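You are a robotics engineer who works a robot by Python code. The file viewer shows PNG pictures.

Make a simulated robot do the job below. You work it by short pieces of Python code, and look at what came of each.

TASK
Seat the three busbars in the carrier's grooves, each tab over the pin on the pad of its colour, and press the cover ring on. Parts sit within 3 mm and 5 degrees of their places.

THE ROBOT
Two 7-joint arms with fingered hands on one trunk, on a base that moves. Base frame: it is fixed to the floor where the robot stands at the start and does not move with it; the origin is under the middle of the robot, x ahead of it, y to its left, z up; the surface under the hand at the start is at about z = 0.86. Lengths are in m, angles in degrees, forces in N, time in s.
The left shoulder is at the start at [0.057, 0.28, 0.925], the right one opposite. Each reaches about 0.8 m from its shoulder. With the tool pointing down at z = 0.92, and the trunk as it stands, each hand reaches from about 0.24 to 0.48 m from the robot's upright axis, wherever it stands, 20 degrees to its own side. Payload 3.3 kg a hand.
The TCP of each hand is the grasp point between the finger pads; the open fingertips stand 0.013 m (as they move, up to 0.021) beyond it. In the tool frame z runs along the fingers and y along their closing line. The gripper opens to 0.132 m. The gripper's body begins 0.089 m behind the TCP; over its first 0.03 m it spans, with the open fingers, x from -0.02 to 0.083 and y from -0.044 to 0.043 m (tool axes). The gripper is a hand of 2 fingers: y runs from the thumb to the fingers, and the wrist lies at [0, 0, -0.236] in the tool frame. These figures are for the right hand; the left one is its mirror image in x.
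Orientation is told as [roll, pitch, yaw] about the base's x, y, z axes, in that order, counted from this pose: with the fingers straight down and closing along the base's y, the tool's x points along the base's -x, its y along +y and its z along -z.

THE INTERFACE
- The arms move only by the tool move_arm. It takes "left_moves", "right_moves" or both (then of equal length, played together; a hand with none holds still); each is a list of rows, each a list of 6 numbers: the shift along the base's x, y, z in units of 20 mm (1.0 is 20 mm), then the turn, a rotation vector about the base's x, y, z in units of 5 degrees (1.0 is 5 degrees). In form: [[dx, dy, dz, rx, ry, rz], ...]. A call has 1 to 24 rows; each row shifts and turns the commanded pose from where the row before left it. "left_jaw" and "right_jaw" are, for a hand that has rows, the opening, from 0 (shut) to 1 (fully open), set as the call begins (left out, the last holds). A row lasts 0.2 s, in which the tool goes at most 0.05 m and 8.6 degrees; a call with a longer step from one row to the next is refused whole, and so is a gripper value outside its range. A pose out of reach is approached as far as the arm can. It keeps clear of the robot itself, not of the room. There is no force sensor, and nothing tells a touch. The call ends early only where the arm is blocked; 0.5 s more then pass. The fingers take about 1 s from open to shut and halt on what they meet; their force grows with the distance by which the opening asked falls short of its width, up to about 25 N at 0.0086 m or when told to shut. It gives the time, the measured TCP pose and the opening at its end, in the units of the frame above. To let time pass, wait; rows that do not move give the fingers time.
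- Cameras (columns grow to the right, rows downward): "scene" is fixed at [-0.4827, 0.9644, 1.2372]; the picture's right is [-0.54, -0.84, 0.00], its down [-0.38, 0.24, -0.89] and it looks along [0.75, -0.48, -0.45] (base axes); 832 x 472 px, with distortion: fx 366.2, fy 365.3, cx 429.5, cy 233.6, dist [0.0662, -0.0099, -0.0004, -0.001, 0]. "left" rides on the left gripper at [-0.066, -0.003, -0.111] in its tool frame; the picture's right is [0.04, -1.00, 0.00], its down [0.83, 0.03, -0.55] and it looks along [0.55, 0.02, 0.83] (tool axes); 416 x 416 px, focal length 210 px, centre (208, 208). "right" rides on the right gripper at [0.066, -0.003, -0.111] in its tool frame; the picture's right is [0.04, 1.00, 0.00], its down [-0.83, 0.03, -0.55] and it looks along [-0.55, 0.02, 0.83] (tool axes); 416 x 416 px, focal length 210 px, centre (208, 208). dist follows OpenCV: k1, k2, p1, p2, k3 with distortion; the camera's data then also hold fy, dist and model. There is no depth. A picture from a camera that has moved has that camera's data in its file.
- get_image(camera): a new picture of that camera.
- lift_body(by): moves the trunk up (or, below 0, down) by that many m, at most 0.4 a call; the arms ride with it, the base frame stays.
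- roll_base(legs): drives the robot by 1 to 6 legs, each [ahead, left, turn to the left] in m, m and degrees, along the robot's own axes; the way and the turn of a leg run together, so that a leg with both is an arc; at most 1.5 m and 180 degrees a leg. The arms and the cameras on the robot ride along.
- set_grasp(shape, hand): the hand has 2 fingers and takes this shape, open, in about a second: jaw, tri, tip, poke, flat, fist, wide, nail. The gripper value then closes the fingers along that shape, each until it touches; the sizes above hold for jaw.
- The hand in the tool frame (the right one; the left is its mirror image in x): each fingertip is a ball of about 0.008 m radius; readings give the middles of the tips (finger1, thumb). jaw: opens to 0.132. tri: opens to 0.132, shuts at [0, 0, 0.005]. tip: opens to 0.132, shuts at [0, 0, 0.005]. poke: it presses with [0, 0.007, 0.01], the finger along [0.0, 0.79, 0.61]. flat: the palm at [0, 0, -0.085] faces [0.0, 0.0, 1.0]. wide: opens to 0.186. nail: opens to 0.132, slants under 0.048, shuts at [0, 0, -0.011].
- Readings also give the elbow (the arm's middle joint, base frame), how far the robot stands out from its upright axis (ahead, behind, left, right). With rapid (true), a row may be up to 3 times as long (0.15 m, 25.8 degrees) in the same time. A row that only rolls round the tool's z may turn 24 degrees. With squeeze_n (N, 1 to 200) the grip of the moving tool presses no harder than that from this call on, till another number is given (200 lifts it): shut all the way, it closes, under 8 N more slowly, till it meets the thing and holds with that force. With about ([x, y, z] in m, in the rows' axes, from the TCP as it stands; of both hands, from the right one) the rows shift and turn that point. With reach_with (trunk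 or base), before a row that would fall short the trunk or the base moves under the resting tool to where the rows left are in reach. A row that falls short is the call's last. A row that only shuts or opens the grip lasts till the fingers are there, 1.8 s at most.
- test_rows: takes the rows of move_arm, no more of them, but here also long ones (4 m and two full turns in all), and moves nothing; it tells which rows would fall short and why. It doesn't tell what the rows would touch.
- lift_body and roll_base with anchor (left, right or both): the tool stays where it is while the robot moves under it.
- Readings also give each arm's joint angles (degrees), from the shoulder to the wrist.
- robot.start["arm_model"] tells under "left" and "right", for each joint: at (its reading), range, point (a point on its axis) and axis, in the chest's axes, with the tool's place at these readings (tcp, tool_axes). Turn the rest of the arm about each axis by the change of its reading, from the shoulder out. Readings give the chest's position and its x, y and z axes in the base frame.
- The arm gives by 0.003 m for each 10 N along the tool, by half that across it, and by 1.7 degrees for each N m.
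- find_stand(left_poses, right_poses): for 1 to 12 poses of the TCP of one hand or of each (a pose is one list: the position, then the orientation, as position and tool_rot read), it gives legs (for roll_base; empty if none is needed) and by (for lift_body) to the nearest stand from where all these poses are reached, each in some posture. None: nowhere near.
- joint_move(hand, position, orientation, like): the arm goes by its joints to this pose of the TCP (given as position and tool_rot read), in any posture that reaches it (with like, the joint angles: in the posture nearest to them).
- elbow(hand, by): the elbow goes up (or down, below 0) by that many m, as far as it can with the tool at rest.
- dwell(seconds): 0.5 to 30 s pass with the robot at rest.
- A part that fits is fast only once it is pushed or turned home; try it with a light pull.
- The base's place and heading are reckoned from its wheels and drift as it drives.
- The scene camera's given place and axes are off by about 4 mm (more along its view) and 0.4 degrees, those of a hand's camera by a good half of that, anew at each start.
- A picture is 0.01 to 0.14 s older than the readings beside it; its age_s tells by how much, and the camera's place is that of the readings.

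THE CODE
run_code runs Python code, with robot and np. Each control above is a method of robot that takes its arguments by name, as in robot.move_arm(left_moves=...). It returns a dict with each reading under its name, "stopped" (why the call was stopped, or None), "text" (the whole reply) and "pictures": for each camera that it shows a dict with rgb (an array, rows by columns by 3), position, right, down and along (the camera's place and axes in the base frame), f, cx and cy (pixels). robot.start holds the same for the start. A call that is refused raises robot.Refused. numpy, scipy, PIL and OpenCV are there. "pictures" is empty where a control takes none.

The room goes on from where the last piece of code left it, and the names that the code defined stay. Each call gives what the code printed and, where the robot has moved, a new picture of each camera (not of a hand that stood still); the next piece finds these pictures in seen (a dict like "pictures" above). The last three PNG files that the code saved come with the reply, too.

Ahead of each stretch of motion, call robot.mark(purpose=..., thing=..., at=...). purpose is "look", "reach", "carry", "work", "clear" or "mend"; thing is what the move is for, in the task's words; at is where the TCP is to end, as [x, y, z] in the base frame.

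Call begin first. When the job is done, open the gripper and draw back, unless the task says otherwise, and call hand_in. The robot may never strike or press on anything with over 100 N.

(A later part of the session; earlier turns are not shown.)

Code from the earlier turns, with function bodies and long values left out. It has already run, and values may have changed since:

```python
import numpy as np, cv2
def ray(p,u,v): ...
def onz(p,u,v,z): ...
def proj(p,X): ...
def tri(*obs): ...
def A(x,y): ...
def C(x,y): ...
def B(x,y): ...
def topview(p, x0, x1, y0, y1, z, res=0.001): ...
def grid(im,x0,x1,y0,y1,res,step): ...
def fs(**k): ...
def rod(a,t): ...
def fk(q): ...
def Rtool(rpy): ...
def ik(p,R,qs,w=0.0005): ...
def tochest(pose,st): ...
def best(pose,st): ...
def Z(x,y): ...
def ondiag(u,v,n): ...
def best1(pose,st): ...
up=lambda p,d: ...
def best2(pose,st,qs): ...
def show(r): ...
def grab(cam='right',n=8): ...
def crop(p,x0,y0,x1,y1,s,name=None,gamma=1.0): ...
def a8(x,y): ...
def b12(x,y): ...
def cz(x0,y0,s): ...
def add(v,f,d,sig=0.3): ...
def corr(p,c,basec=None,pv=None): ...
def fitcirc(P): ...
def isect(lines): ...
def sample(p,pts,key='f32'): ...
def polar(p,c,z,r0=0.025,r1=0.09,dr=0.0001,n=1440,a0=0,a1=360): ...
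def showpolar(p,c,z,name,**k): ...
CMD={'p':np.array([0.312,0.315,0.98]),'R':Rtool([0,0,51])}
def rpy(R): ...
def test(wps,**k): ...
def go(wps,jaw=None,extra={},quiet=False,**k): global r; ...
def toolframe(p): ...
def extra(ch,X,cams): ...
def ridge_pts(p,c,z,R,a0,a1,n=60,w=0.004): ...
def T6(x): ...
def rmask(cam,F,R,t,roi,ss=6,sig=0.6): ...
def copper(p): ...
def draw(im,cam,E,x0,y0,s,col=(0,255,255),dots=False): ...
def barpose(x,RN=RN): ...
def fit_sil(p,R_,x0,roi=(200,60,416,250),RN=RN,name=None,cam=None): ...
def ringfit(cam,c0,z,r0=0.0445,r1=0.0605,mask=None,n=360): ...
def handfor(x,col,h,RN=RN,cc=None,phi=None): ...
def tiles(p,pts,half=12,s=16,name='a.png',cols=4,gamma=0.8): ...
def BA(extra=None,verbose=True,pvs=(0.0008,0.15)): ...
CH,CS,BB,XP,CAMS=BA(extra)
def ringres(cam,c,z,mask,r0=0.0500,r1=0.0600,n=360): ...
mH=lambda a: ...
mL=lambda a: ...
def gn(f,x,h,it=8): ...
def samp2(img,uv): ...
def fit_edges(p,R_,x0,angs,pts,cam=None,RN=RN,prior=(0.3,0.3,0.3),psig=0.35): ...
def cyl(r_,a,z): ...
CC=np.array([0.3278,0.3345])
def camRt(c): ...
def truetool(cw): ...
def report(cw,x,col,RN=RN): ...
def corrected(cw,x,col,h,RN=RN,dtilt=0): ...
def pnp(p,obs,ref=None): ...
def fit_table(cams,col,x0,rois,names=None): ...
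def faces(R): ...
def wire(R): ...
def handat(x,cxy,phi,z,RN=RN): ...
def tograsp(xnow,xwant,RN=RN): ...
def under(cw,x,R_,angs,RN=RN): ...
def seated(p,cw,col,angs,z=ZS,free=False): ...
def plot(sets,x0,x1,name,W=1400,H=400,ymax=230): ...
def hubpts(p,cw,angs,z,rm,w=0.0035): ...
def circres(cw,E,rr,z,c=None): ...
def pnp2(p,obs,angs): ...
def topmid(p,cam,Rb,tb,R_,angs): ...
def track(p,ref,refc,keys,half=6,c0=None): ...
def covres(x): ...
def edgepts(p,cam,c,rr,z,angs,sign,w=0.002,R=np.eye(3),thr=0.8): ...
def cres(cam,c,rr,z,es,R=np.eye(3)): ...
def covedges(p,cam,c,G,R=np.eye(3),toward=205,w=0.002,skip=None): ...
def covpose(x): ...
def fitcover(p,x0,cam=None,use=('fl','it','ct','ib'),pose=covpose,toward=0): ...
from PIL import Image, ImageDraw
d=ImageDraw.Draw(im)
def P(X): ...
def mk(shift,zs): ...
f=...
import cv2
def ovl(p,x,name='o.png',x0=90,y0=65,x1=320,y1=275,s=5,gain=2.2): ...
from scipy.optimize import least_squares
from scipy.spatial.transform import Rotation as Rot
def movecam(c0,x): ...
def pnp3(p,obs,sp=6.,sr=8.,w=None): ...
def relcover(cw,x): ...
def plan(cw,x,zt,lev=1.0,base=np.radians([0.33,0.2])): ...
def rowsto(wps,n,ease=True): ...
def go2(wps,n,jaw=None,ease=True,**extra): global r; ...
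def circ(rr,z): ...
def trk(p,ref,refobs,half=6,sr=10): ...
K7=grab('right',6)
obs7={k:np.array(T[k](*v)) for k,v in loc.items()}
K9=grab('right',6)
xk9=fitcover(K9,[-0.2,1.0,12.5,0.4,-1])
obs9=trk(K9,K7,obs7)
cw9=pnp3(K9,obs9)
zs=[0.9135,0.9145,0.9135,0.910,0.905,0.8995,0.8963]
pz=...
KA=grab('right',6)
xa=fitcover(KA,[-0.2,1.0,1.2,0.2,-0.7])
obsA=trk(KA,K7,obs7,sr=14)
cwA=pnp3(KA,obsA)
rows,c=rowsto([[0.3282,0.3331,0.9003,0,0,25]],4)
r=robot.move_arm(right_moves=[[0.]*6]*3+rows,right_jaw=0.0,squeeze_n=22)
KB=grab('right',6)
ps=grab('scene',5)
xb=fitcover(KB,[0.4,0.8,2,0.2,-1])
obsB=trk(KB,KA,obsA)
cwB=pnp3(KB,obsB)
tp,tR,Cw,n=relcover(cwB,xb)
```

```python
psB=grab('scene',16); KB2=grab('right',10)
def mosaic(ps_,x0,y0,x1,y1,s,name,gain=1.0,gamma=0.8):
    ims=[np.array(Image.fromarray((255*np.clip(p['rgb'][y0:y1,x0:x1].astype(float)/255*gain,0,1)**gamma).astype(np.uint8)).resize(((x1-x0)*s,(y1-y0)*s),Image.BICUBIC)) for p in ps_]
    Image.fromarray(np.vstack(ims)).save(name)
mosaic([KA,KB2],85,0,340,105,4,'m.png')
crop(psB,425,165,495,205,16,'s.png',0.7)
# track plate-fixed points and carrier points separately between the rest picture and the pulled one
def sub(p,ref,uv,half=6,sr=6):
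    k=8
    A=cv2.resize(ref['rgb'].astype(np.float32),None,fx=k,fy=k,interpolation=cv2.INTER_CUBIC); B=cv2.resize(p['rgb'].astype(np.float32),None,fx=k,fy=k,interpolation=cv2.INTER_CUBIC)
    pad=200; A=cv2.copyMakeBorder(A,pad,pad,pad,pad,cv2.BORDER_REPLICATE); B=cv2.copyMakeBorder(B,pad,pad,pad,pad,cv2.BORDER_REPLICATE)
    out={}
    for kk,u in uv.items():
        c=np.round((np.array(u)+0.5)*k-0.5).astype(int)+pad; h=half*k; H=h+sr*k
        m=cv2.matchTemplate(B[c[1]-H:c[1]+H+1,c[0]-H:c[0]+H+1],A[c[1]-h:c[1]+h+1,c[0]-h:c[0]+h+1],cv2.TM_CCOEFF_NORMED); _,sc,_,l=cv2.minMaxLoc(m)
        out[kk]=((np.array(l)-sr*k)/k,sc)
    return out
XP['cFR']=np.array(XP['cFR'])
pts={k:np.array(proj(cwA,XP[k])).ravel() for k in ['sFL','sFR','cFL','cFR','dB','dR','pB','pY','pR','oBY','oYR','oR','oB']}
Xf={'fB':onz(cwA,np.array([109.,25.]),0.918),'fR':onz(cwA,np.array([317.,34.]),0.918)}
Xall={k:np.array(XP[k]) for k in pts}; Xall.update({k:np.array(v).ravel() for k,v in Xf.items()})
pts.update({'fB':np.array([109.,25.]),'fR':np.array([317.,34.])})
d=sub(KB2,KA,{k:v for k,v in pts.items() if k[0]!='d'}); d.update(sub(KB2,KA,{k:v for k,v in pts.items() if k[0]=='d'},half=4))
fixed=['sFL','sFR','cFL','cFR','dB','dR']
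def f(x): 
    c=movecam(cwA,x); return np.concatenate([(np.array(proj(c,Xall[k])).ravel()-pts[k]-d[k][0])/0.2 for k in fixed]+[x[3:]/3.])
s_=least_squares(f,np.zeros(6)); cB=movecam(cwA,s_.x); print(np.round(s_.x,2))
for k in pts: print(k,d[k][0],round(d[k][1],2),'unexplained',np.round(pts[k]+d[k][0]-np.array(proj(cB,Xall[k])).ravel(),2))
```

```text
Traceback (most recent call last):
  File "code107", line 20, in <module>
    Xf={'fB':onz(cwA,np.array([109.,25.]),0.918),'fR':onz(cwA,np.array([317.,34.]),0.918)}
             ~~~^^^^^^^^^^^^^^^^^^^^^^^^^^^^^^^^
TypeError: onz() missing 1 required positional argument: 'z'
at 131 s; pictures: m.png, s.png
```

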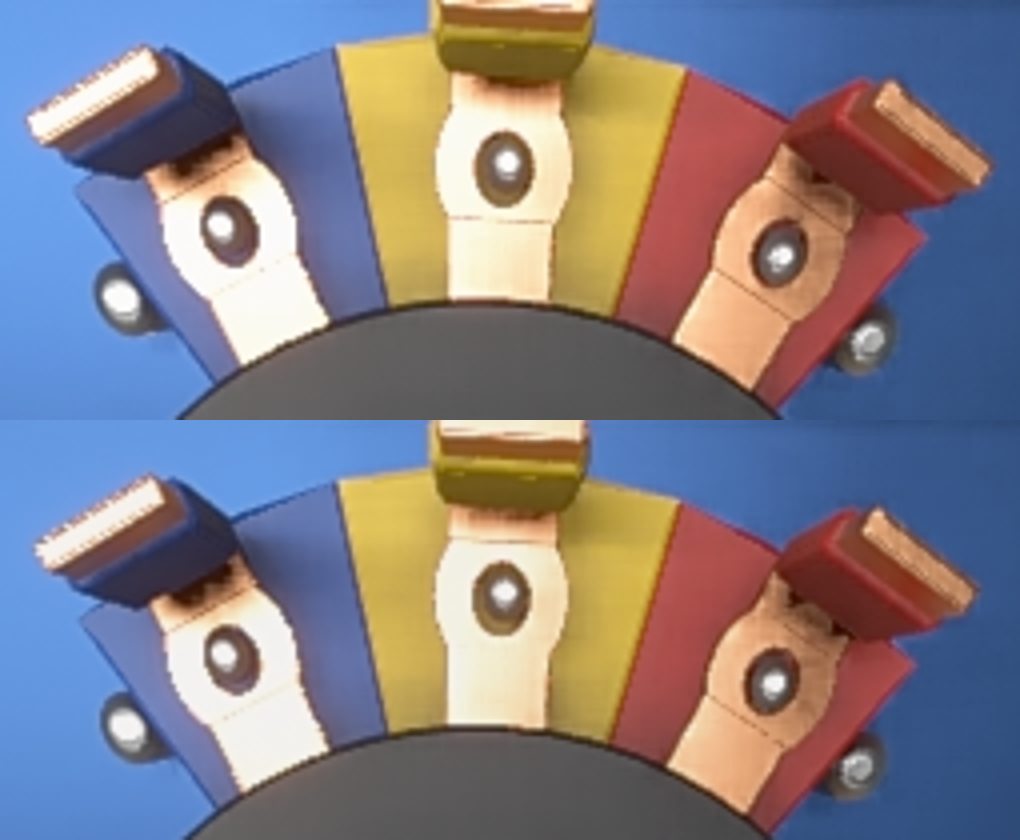

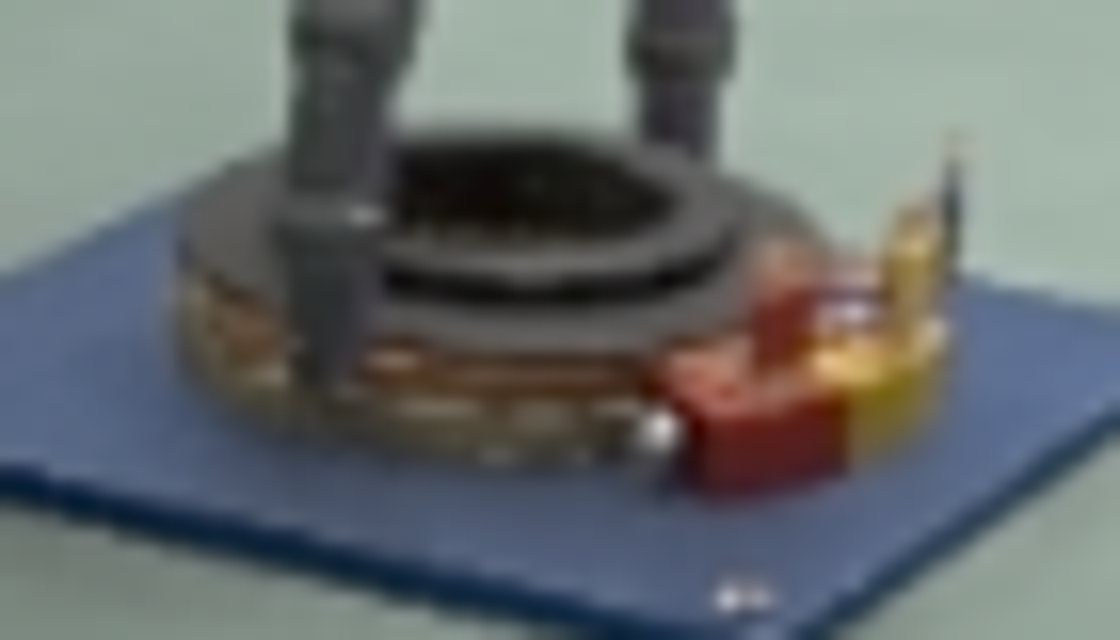

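```python
Xf={'fB':onz(cwA,109.,25.,0.918),'fR':onz(cwA,317.,34.,0.918)}
Xall={k:np.array(XP[k]) for k in pts}; Xall.update({k:np.array(v).ravel() for k,v in Xf.items()})
pts.update({'fB':np.array([109.,25.]),'fR':np.array([317.,34.])})
d=sub(KB2,KA,{k:v for k,v in pts.items() if k[0]!='d'}); d.update(sub(KB2,KA,{k:v for k,v in pts.items() if k[0]=='d'},half=4))
fixed=['sFL','sFR','cFL','cFR','dB','dR']
def f(x): 
    c=movecam(cwA,x); return np.concatenate([(np.array(proj(c,Xall[k])).ravel()-pts[k]-d[k][0])/0.2 for k in fixed]+[x[3:]/3.])
s_=least_squares(f,np.zeros(6)); cB=movecam(cwA,s_.x); print(np.round(s_.x,2))
for k in pts: print(k,d[k][0],round(d[k][1],2),'unexplained',np.round(pts[k]+d[k][0]-np.array(proj(cB,Xall[k])).ravel(),2))
# what a carrier tilt of 1.2 deg about the pads' outer foot would give
ax=np.array([np.cos(np.radians(115)),np.sin(np.radians(115)),0]); piv=np.array([CC[0],CC[1],0.872])+0.084*np.array([np.cos(np.radians(205)),np.sin(np.radians(205)),0])
Rt_=Rot.from_rotvec(-np.radians(1.2)*ax).as_matrix()
print('centre rise',(piv+Rt_@(np.array([CC[0],CC[1],0.8876])-piv))-np.array([CC[0],CC[1],0.8876]))
for k in pts:
    if k not in fixed: print(k,np.round(np.array(proj(cB,piv+Rt_@(Xall[k]-piv))).ravel()-np.array(proj(cB,Xall[k])).ravel(),2))
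print(relcover(cB,fitcover(KB2,xb))[::2])
```

```text
[-0.81 -0.18  2.2   0.32  1.63 -0.89]
sFL [-1.125 -1.125] 0.96 unexplained [ 0. -0.]
sFR [ 1.125 -0.75 ] 0.91 unexplained [0.29 0.1 ]
cFL [-1.125 -1.125] 0.93 unexplained [ 0.01 -0.01]
cFR [ 0.625 -0.875] 0.98 unexplained [-0.24 -0.04]
dB [1.375 2.125] 0.99 unexplained [ 0.   -0.06]
dR [-2.75  1.75] 0.94 unexplained [-0.04  0.03]
pB [0.875 2.25 ] 0.98 unexplained [-0.03 -0.61]
pY [-0.75  2.5 ] 0.98 unexplained [ 0.15 -0.79]
pR [-1.875  1.875] 0.99 unexplained [ 0.63 -0.6 ]
oBY [0.25  3.625] 0.99 unexplained [ 0.04 -0.62]
oYR [-1.75   3.125] 1.0 unexplained [ 0.39 -0.82]
oR [-2.875  2.125] 0.98 unexplained [ 0.51 -0.4 ]
oB [1.625 2.   ] 0.96 unexplained [-0.18 -1.12]
fB [1.875 1.875] 0.99 unexplained [-0.44 -2.91]
fR [-4.125  1.   ] 0.98 unexplained [ 0.43 -3.19]
centre rise [-0.0003 -0.0001  0.0018]
pB [-0.35 -1.27]
pY [ 0.06 -1.37]
pR [ 0.45 -1.21]
oBY [-0.07 -1.25]
oYR [ 0.17 -1.21]
oR [ 0.56 -1.03]
oB [-0.48 -1.12]
fB [-0.87 -3.91]
fR [ 1.17 -3.74]
{'fl': 49, 'it': 58, 'ct': 23, 'ib': 23} rms 0.68 x [-0.28  0.66  1.76  0.39  0.37]
(array([0.3273, 0.334 , 0.8987]), array([0.3273, 0.3347, 0.8894]))
at 131 s; pictures: none, as the robot has not moved
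```

```python
rows,c=rowsto([[0.3282,0.3331,0.8955,0,0,25]],3)
r=robot.move_arm(right_moves=rows); CMD.update(c)
print(r['right_position'],r['stopped'])
robot.mark(purpose="clear",thing="cover ring",at=[0.3282,0.3331,0.99])
rows,c=rowsto([[0.3282,0.3331,0.99,0,0,25]],6)
rows=[[0.]*6]*2+rows
t=robot.test_rows(right_moves=rows); print(t['text'])
if 'every row is in reach' in t['text']:
    r=robot.move_arm(right_moves=rows,right_jaw=1.0,squeeze_n=200); CMD.update(c)
    show(r)
    KC=grab('right',8); psC=grab('scene',16)
    crop(KC,90,10,320,240,4,'h.png',0.7)
    mosaic([psB,psC],425,165,495,205,13,'m.png',gamma=0.7)
```

```text
[0.3247, 0.3317, 0.8958] None
every row is in reach
right fingertips at the last pose, as now bent (base frame): [[0.3, 0.392, 0.985], [0.355, 0.273, 0.986]]
stopped : None
clock : 134.0
right_position : [0.3263, 0.3327, 0.9901]
right_tool_rot : [-0.1, -0.2, 25.0]
right_gripper_width : 0.1318
right_joint angles : [-28.1, 95.4, -88.1, 130.0, 31.2, -30.8, 45.6]
right_elbow : [0.4519, 0.396, 1.4494]
robot x, y, heading : [-0.1184, 0.4001, 87.4]
chest position : [-0.1209, 0.4001, 1.4503]
trunk travel left (down, up) : [-0.732, 0.029]
at 134 s; pictures: scene, right, h.png, m.png
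```

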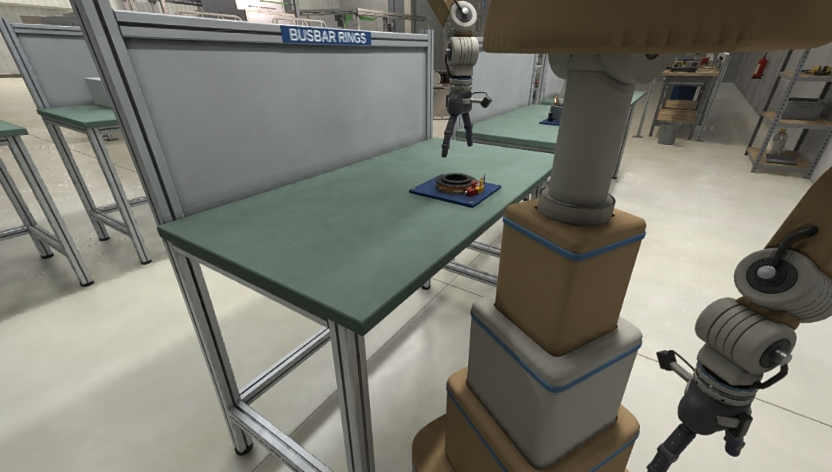

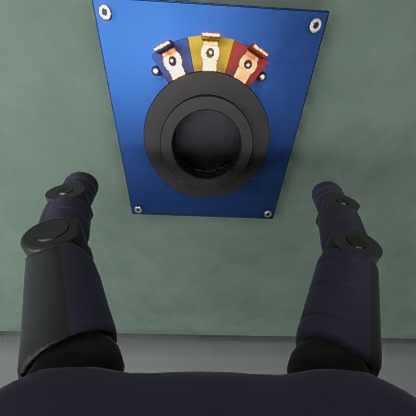

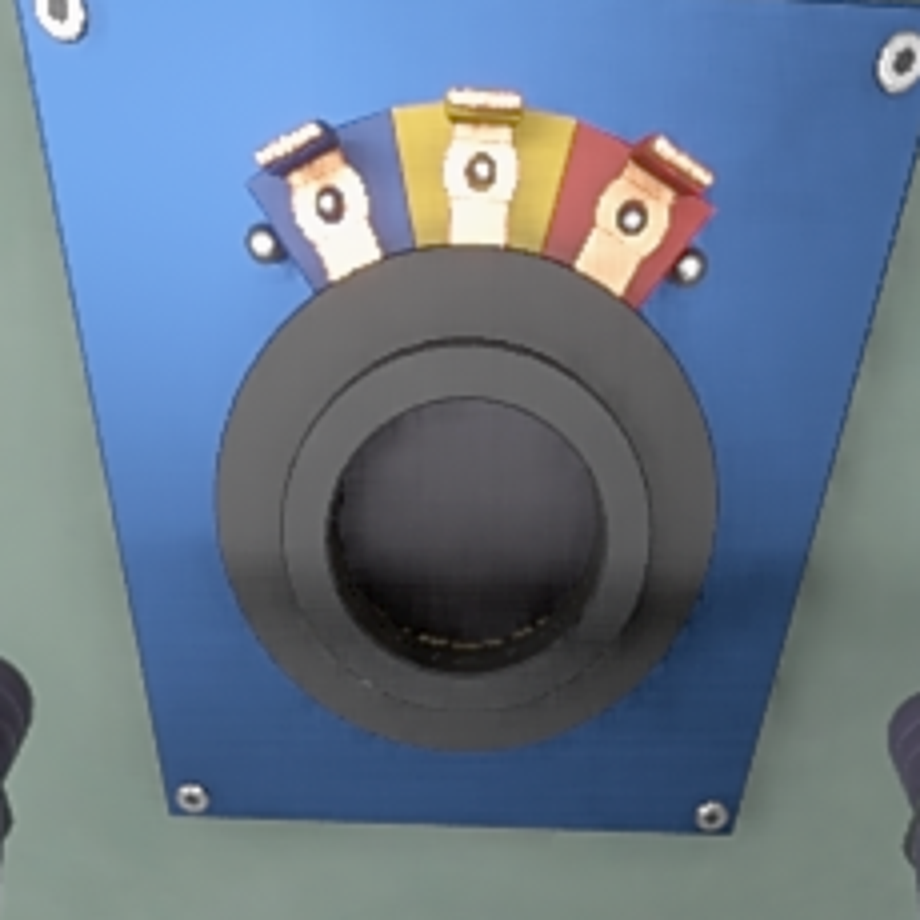

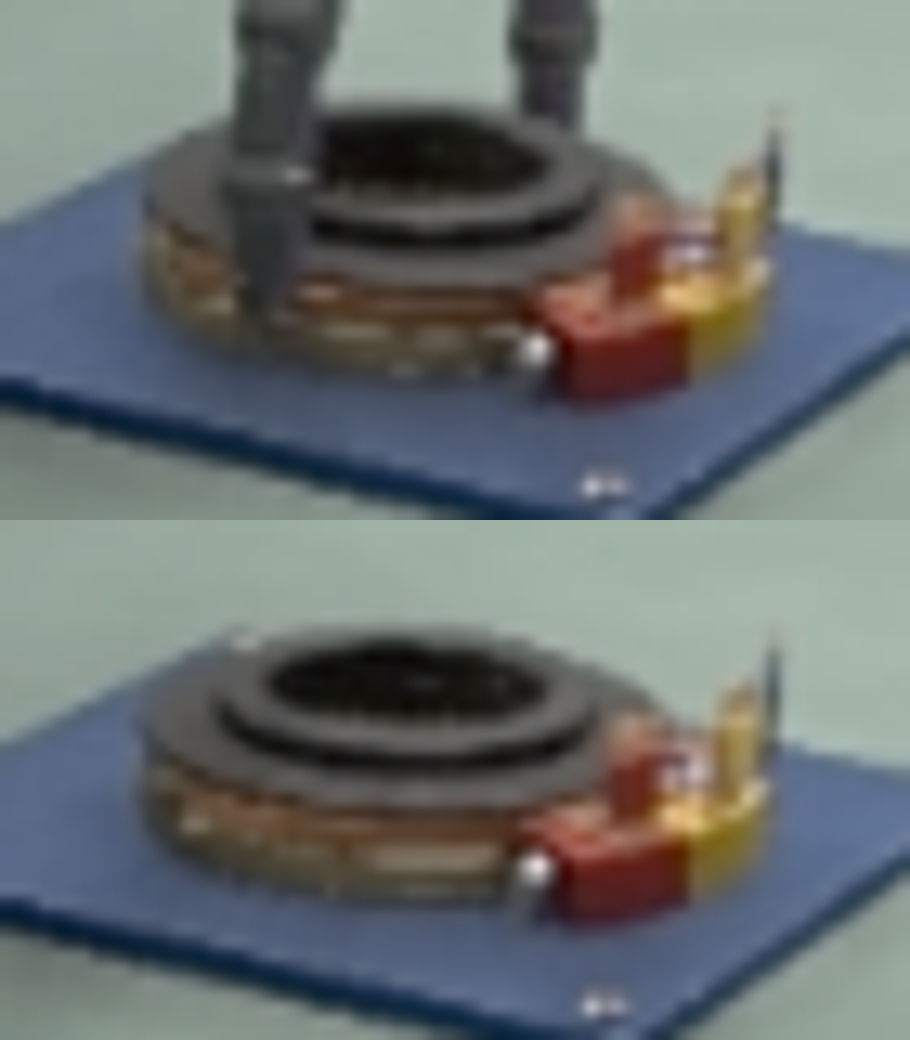

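```python
m4=cz(90,10,4)
loc={'sNL':(902,61),'sFL':(711,816),'sFR':(192,798),'cFL':(733,833),'cFR':(171,814),'pB':(328,202),'pY':(481,170),'pR':(633,217),'oBY':(392,108),'oYR':(577,118),'oR':(715,208),'oB':(246,183)}
obsC={k:np.array(m4(*v)) for k,v in loc.items()}
cwC=pnp3(KC,obsC)
xc=fitcover(KC,[0.4,0.8,95,0.2,-0.7])
tp,tR,Cw,n=relcover(cwC,xc)
print(tp,Cw,np.degrees(np.arcsin(n[:2])), 'off mm',(Cw[:2]-np.array(CC)[:2])*1000)
```

```text
pnp3 [-0.79 -0.22  0.3   0.05 -5.18  2.24] {'sNL': (np.float64(0.0), np.float64(0.6)), 'sFL': (np.float64(0.1), np.float64(0.0)), 'sFR': (np.float64(0.5), np.float64(0.1)), 'cFL': (np.float64(-0.3), np.float64(0.0)), 'cFR': (np.float64(0.9), np.float64(0.3)), 'pB': (np.float64(-0.1), np.float64(0.0)), 'pY': (np.float64(0.4), np.float64(-0.4)), 'pR': (np.float64(-0.6), np.float64(0.4)), 'oBY': (np.float64(-0.5), np.float64(-0.4)), 'oYR': (np.float64(0.2), np.float64(0.1)), 'oR': (np.float64(-0.0), np.float64(-0.1)), 'oB': (np.float64(-0.0), np.float64(-0.3))}
{'fl': 56, 'it': 65, 'ct': 23, 'ib': 19} rms 0.39 x [ 0.69  1.09 93.24 -0.38 -0.32]
[0.3282 0.3336 0.9907] [0.3278 0.3346 0.8899] [ 0.02   -0.3582] off mm [-0.0189  0.1171]
at 134 s; pictures: none, as the robot has not moved
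```

Request:
hand_in()

```text
Handed in.
```

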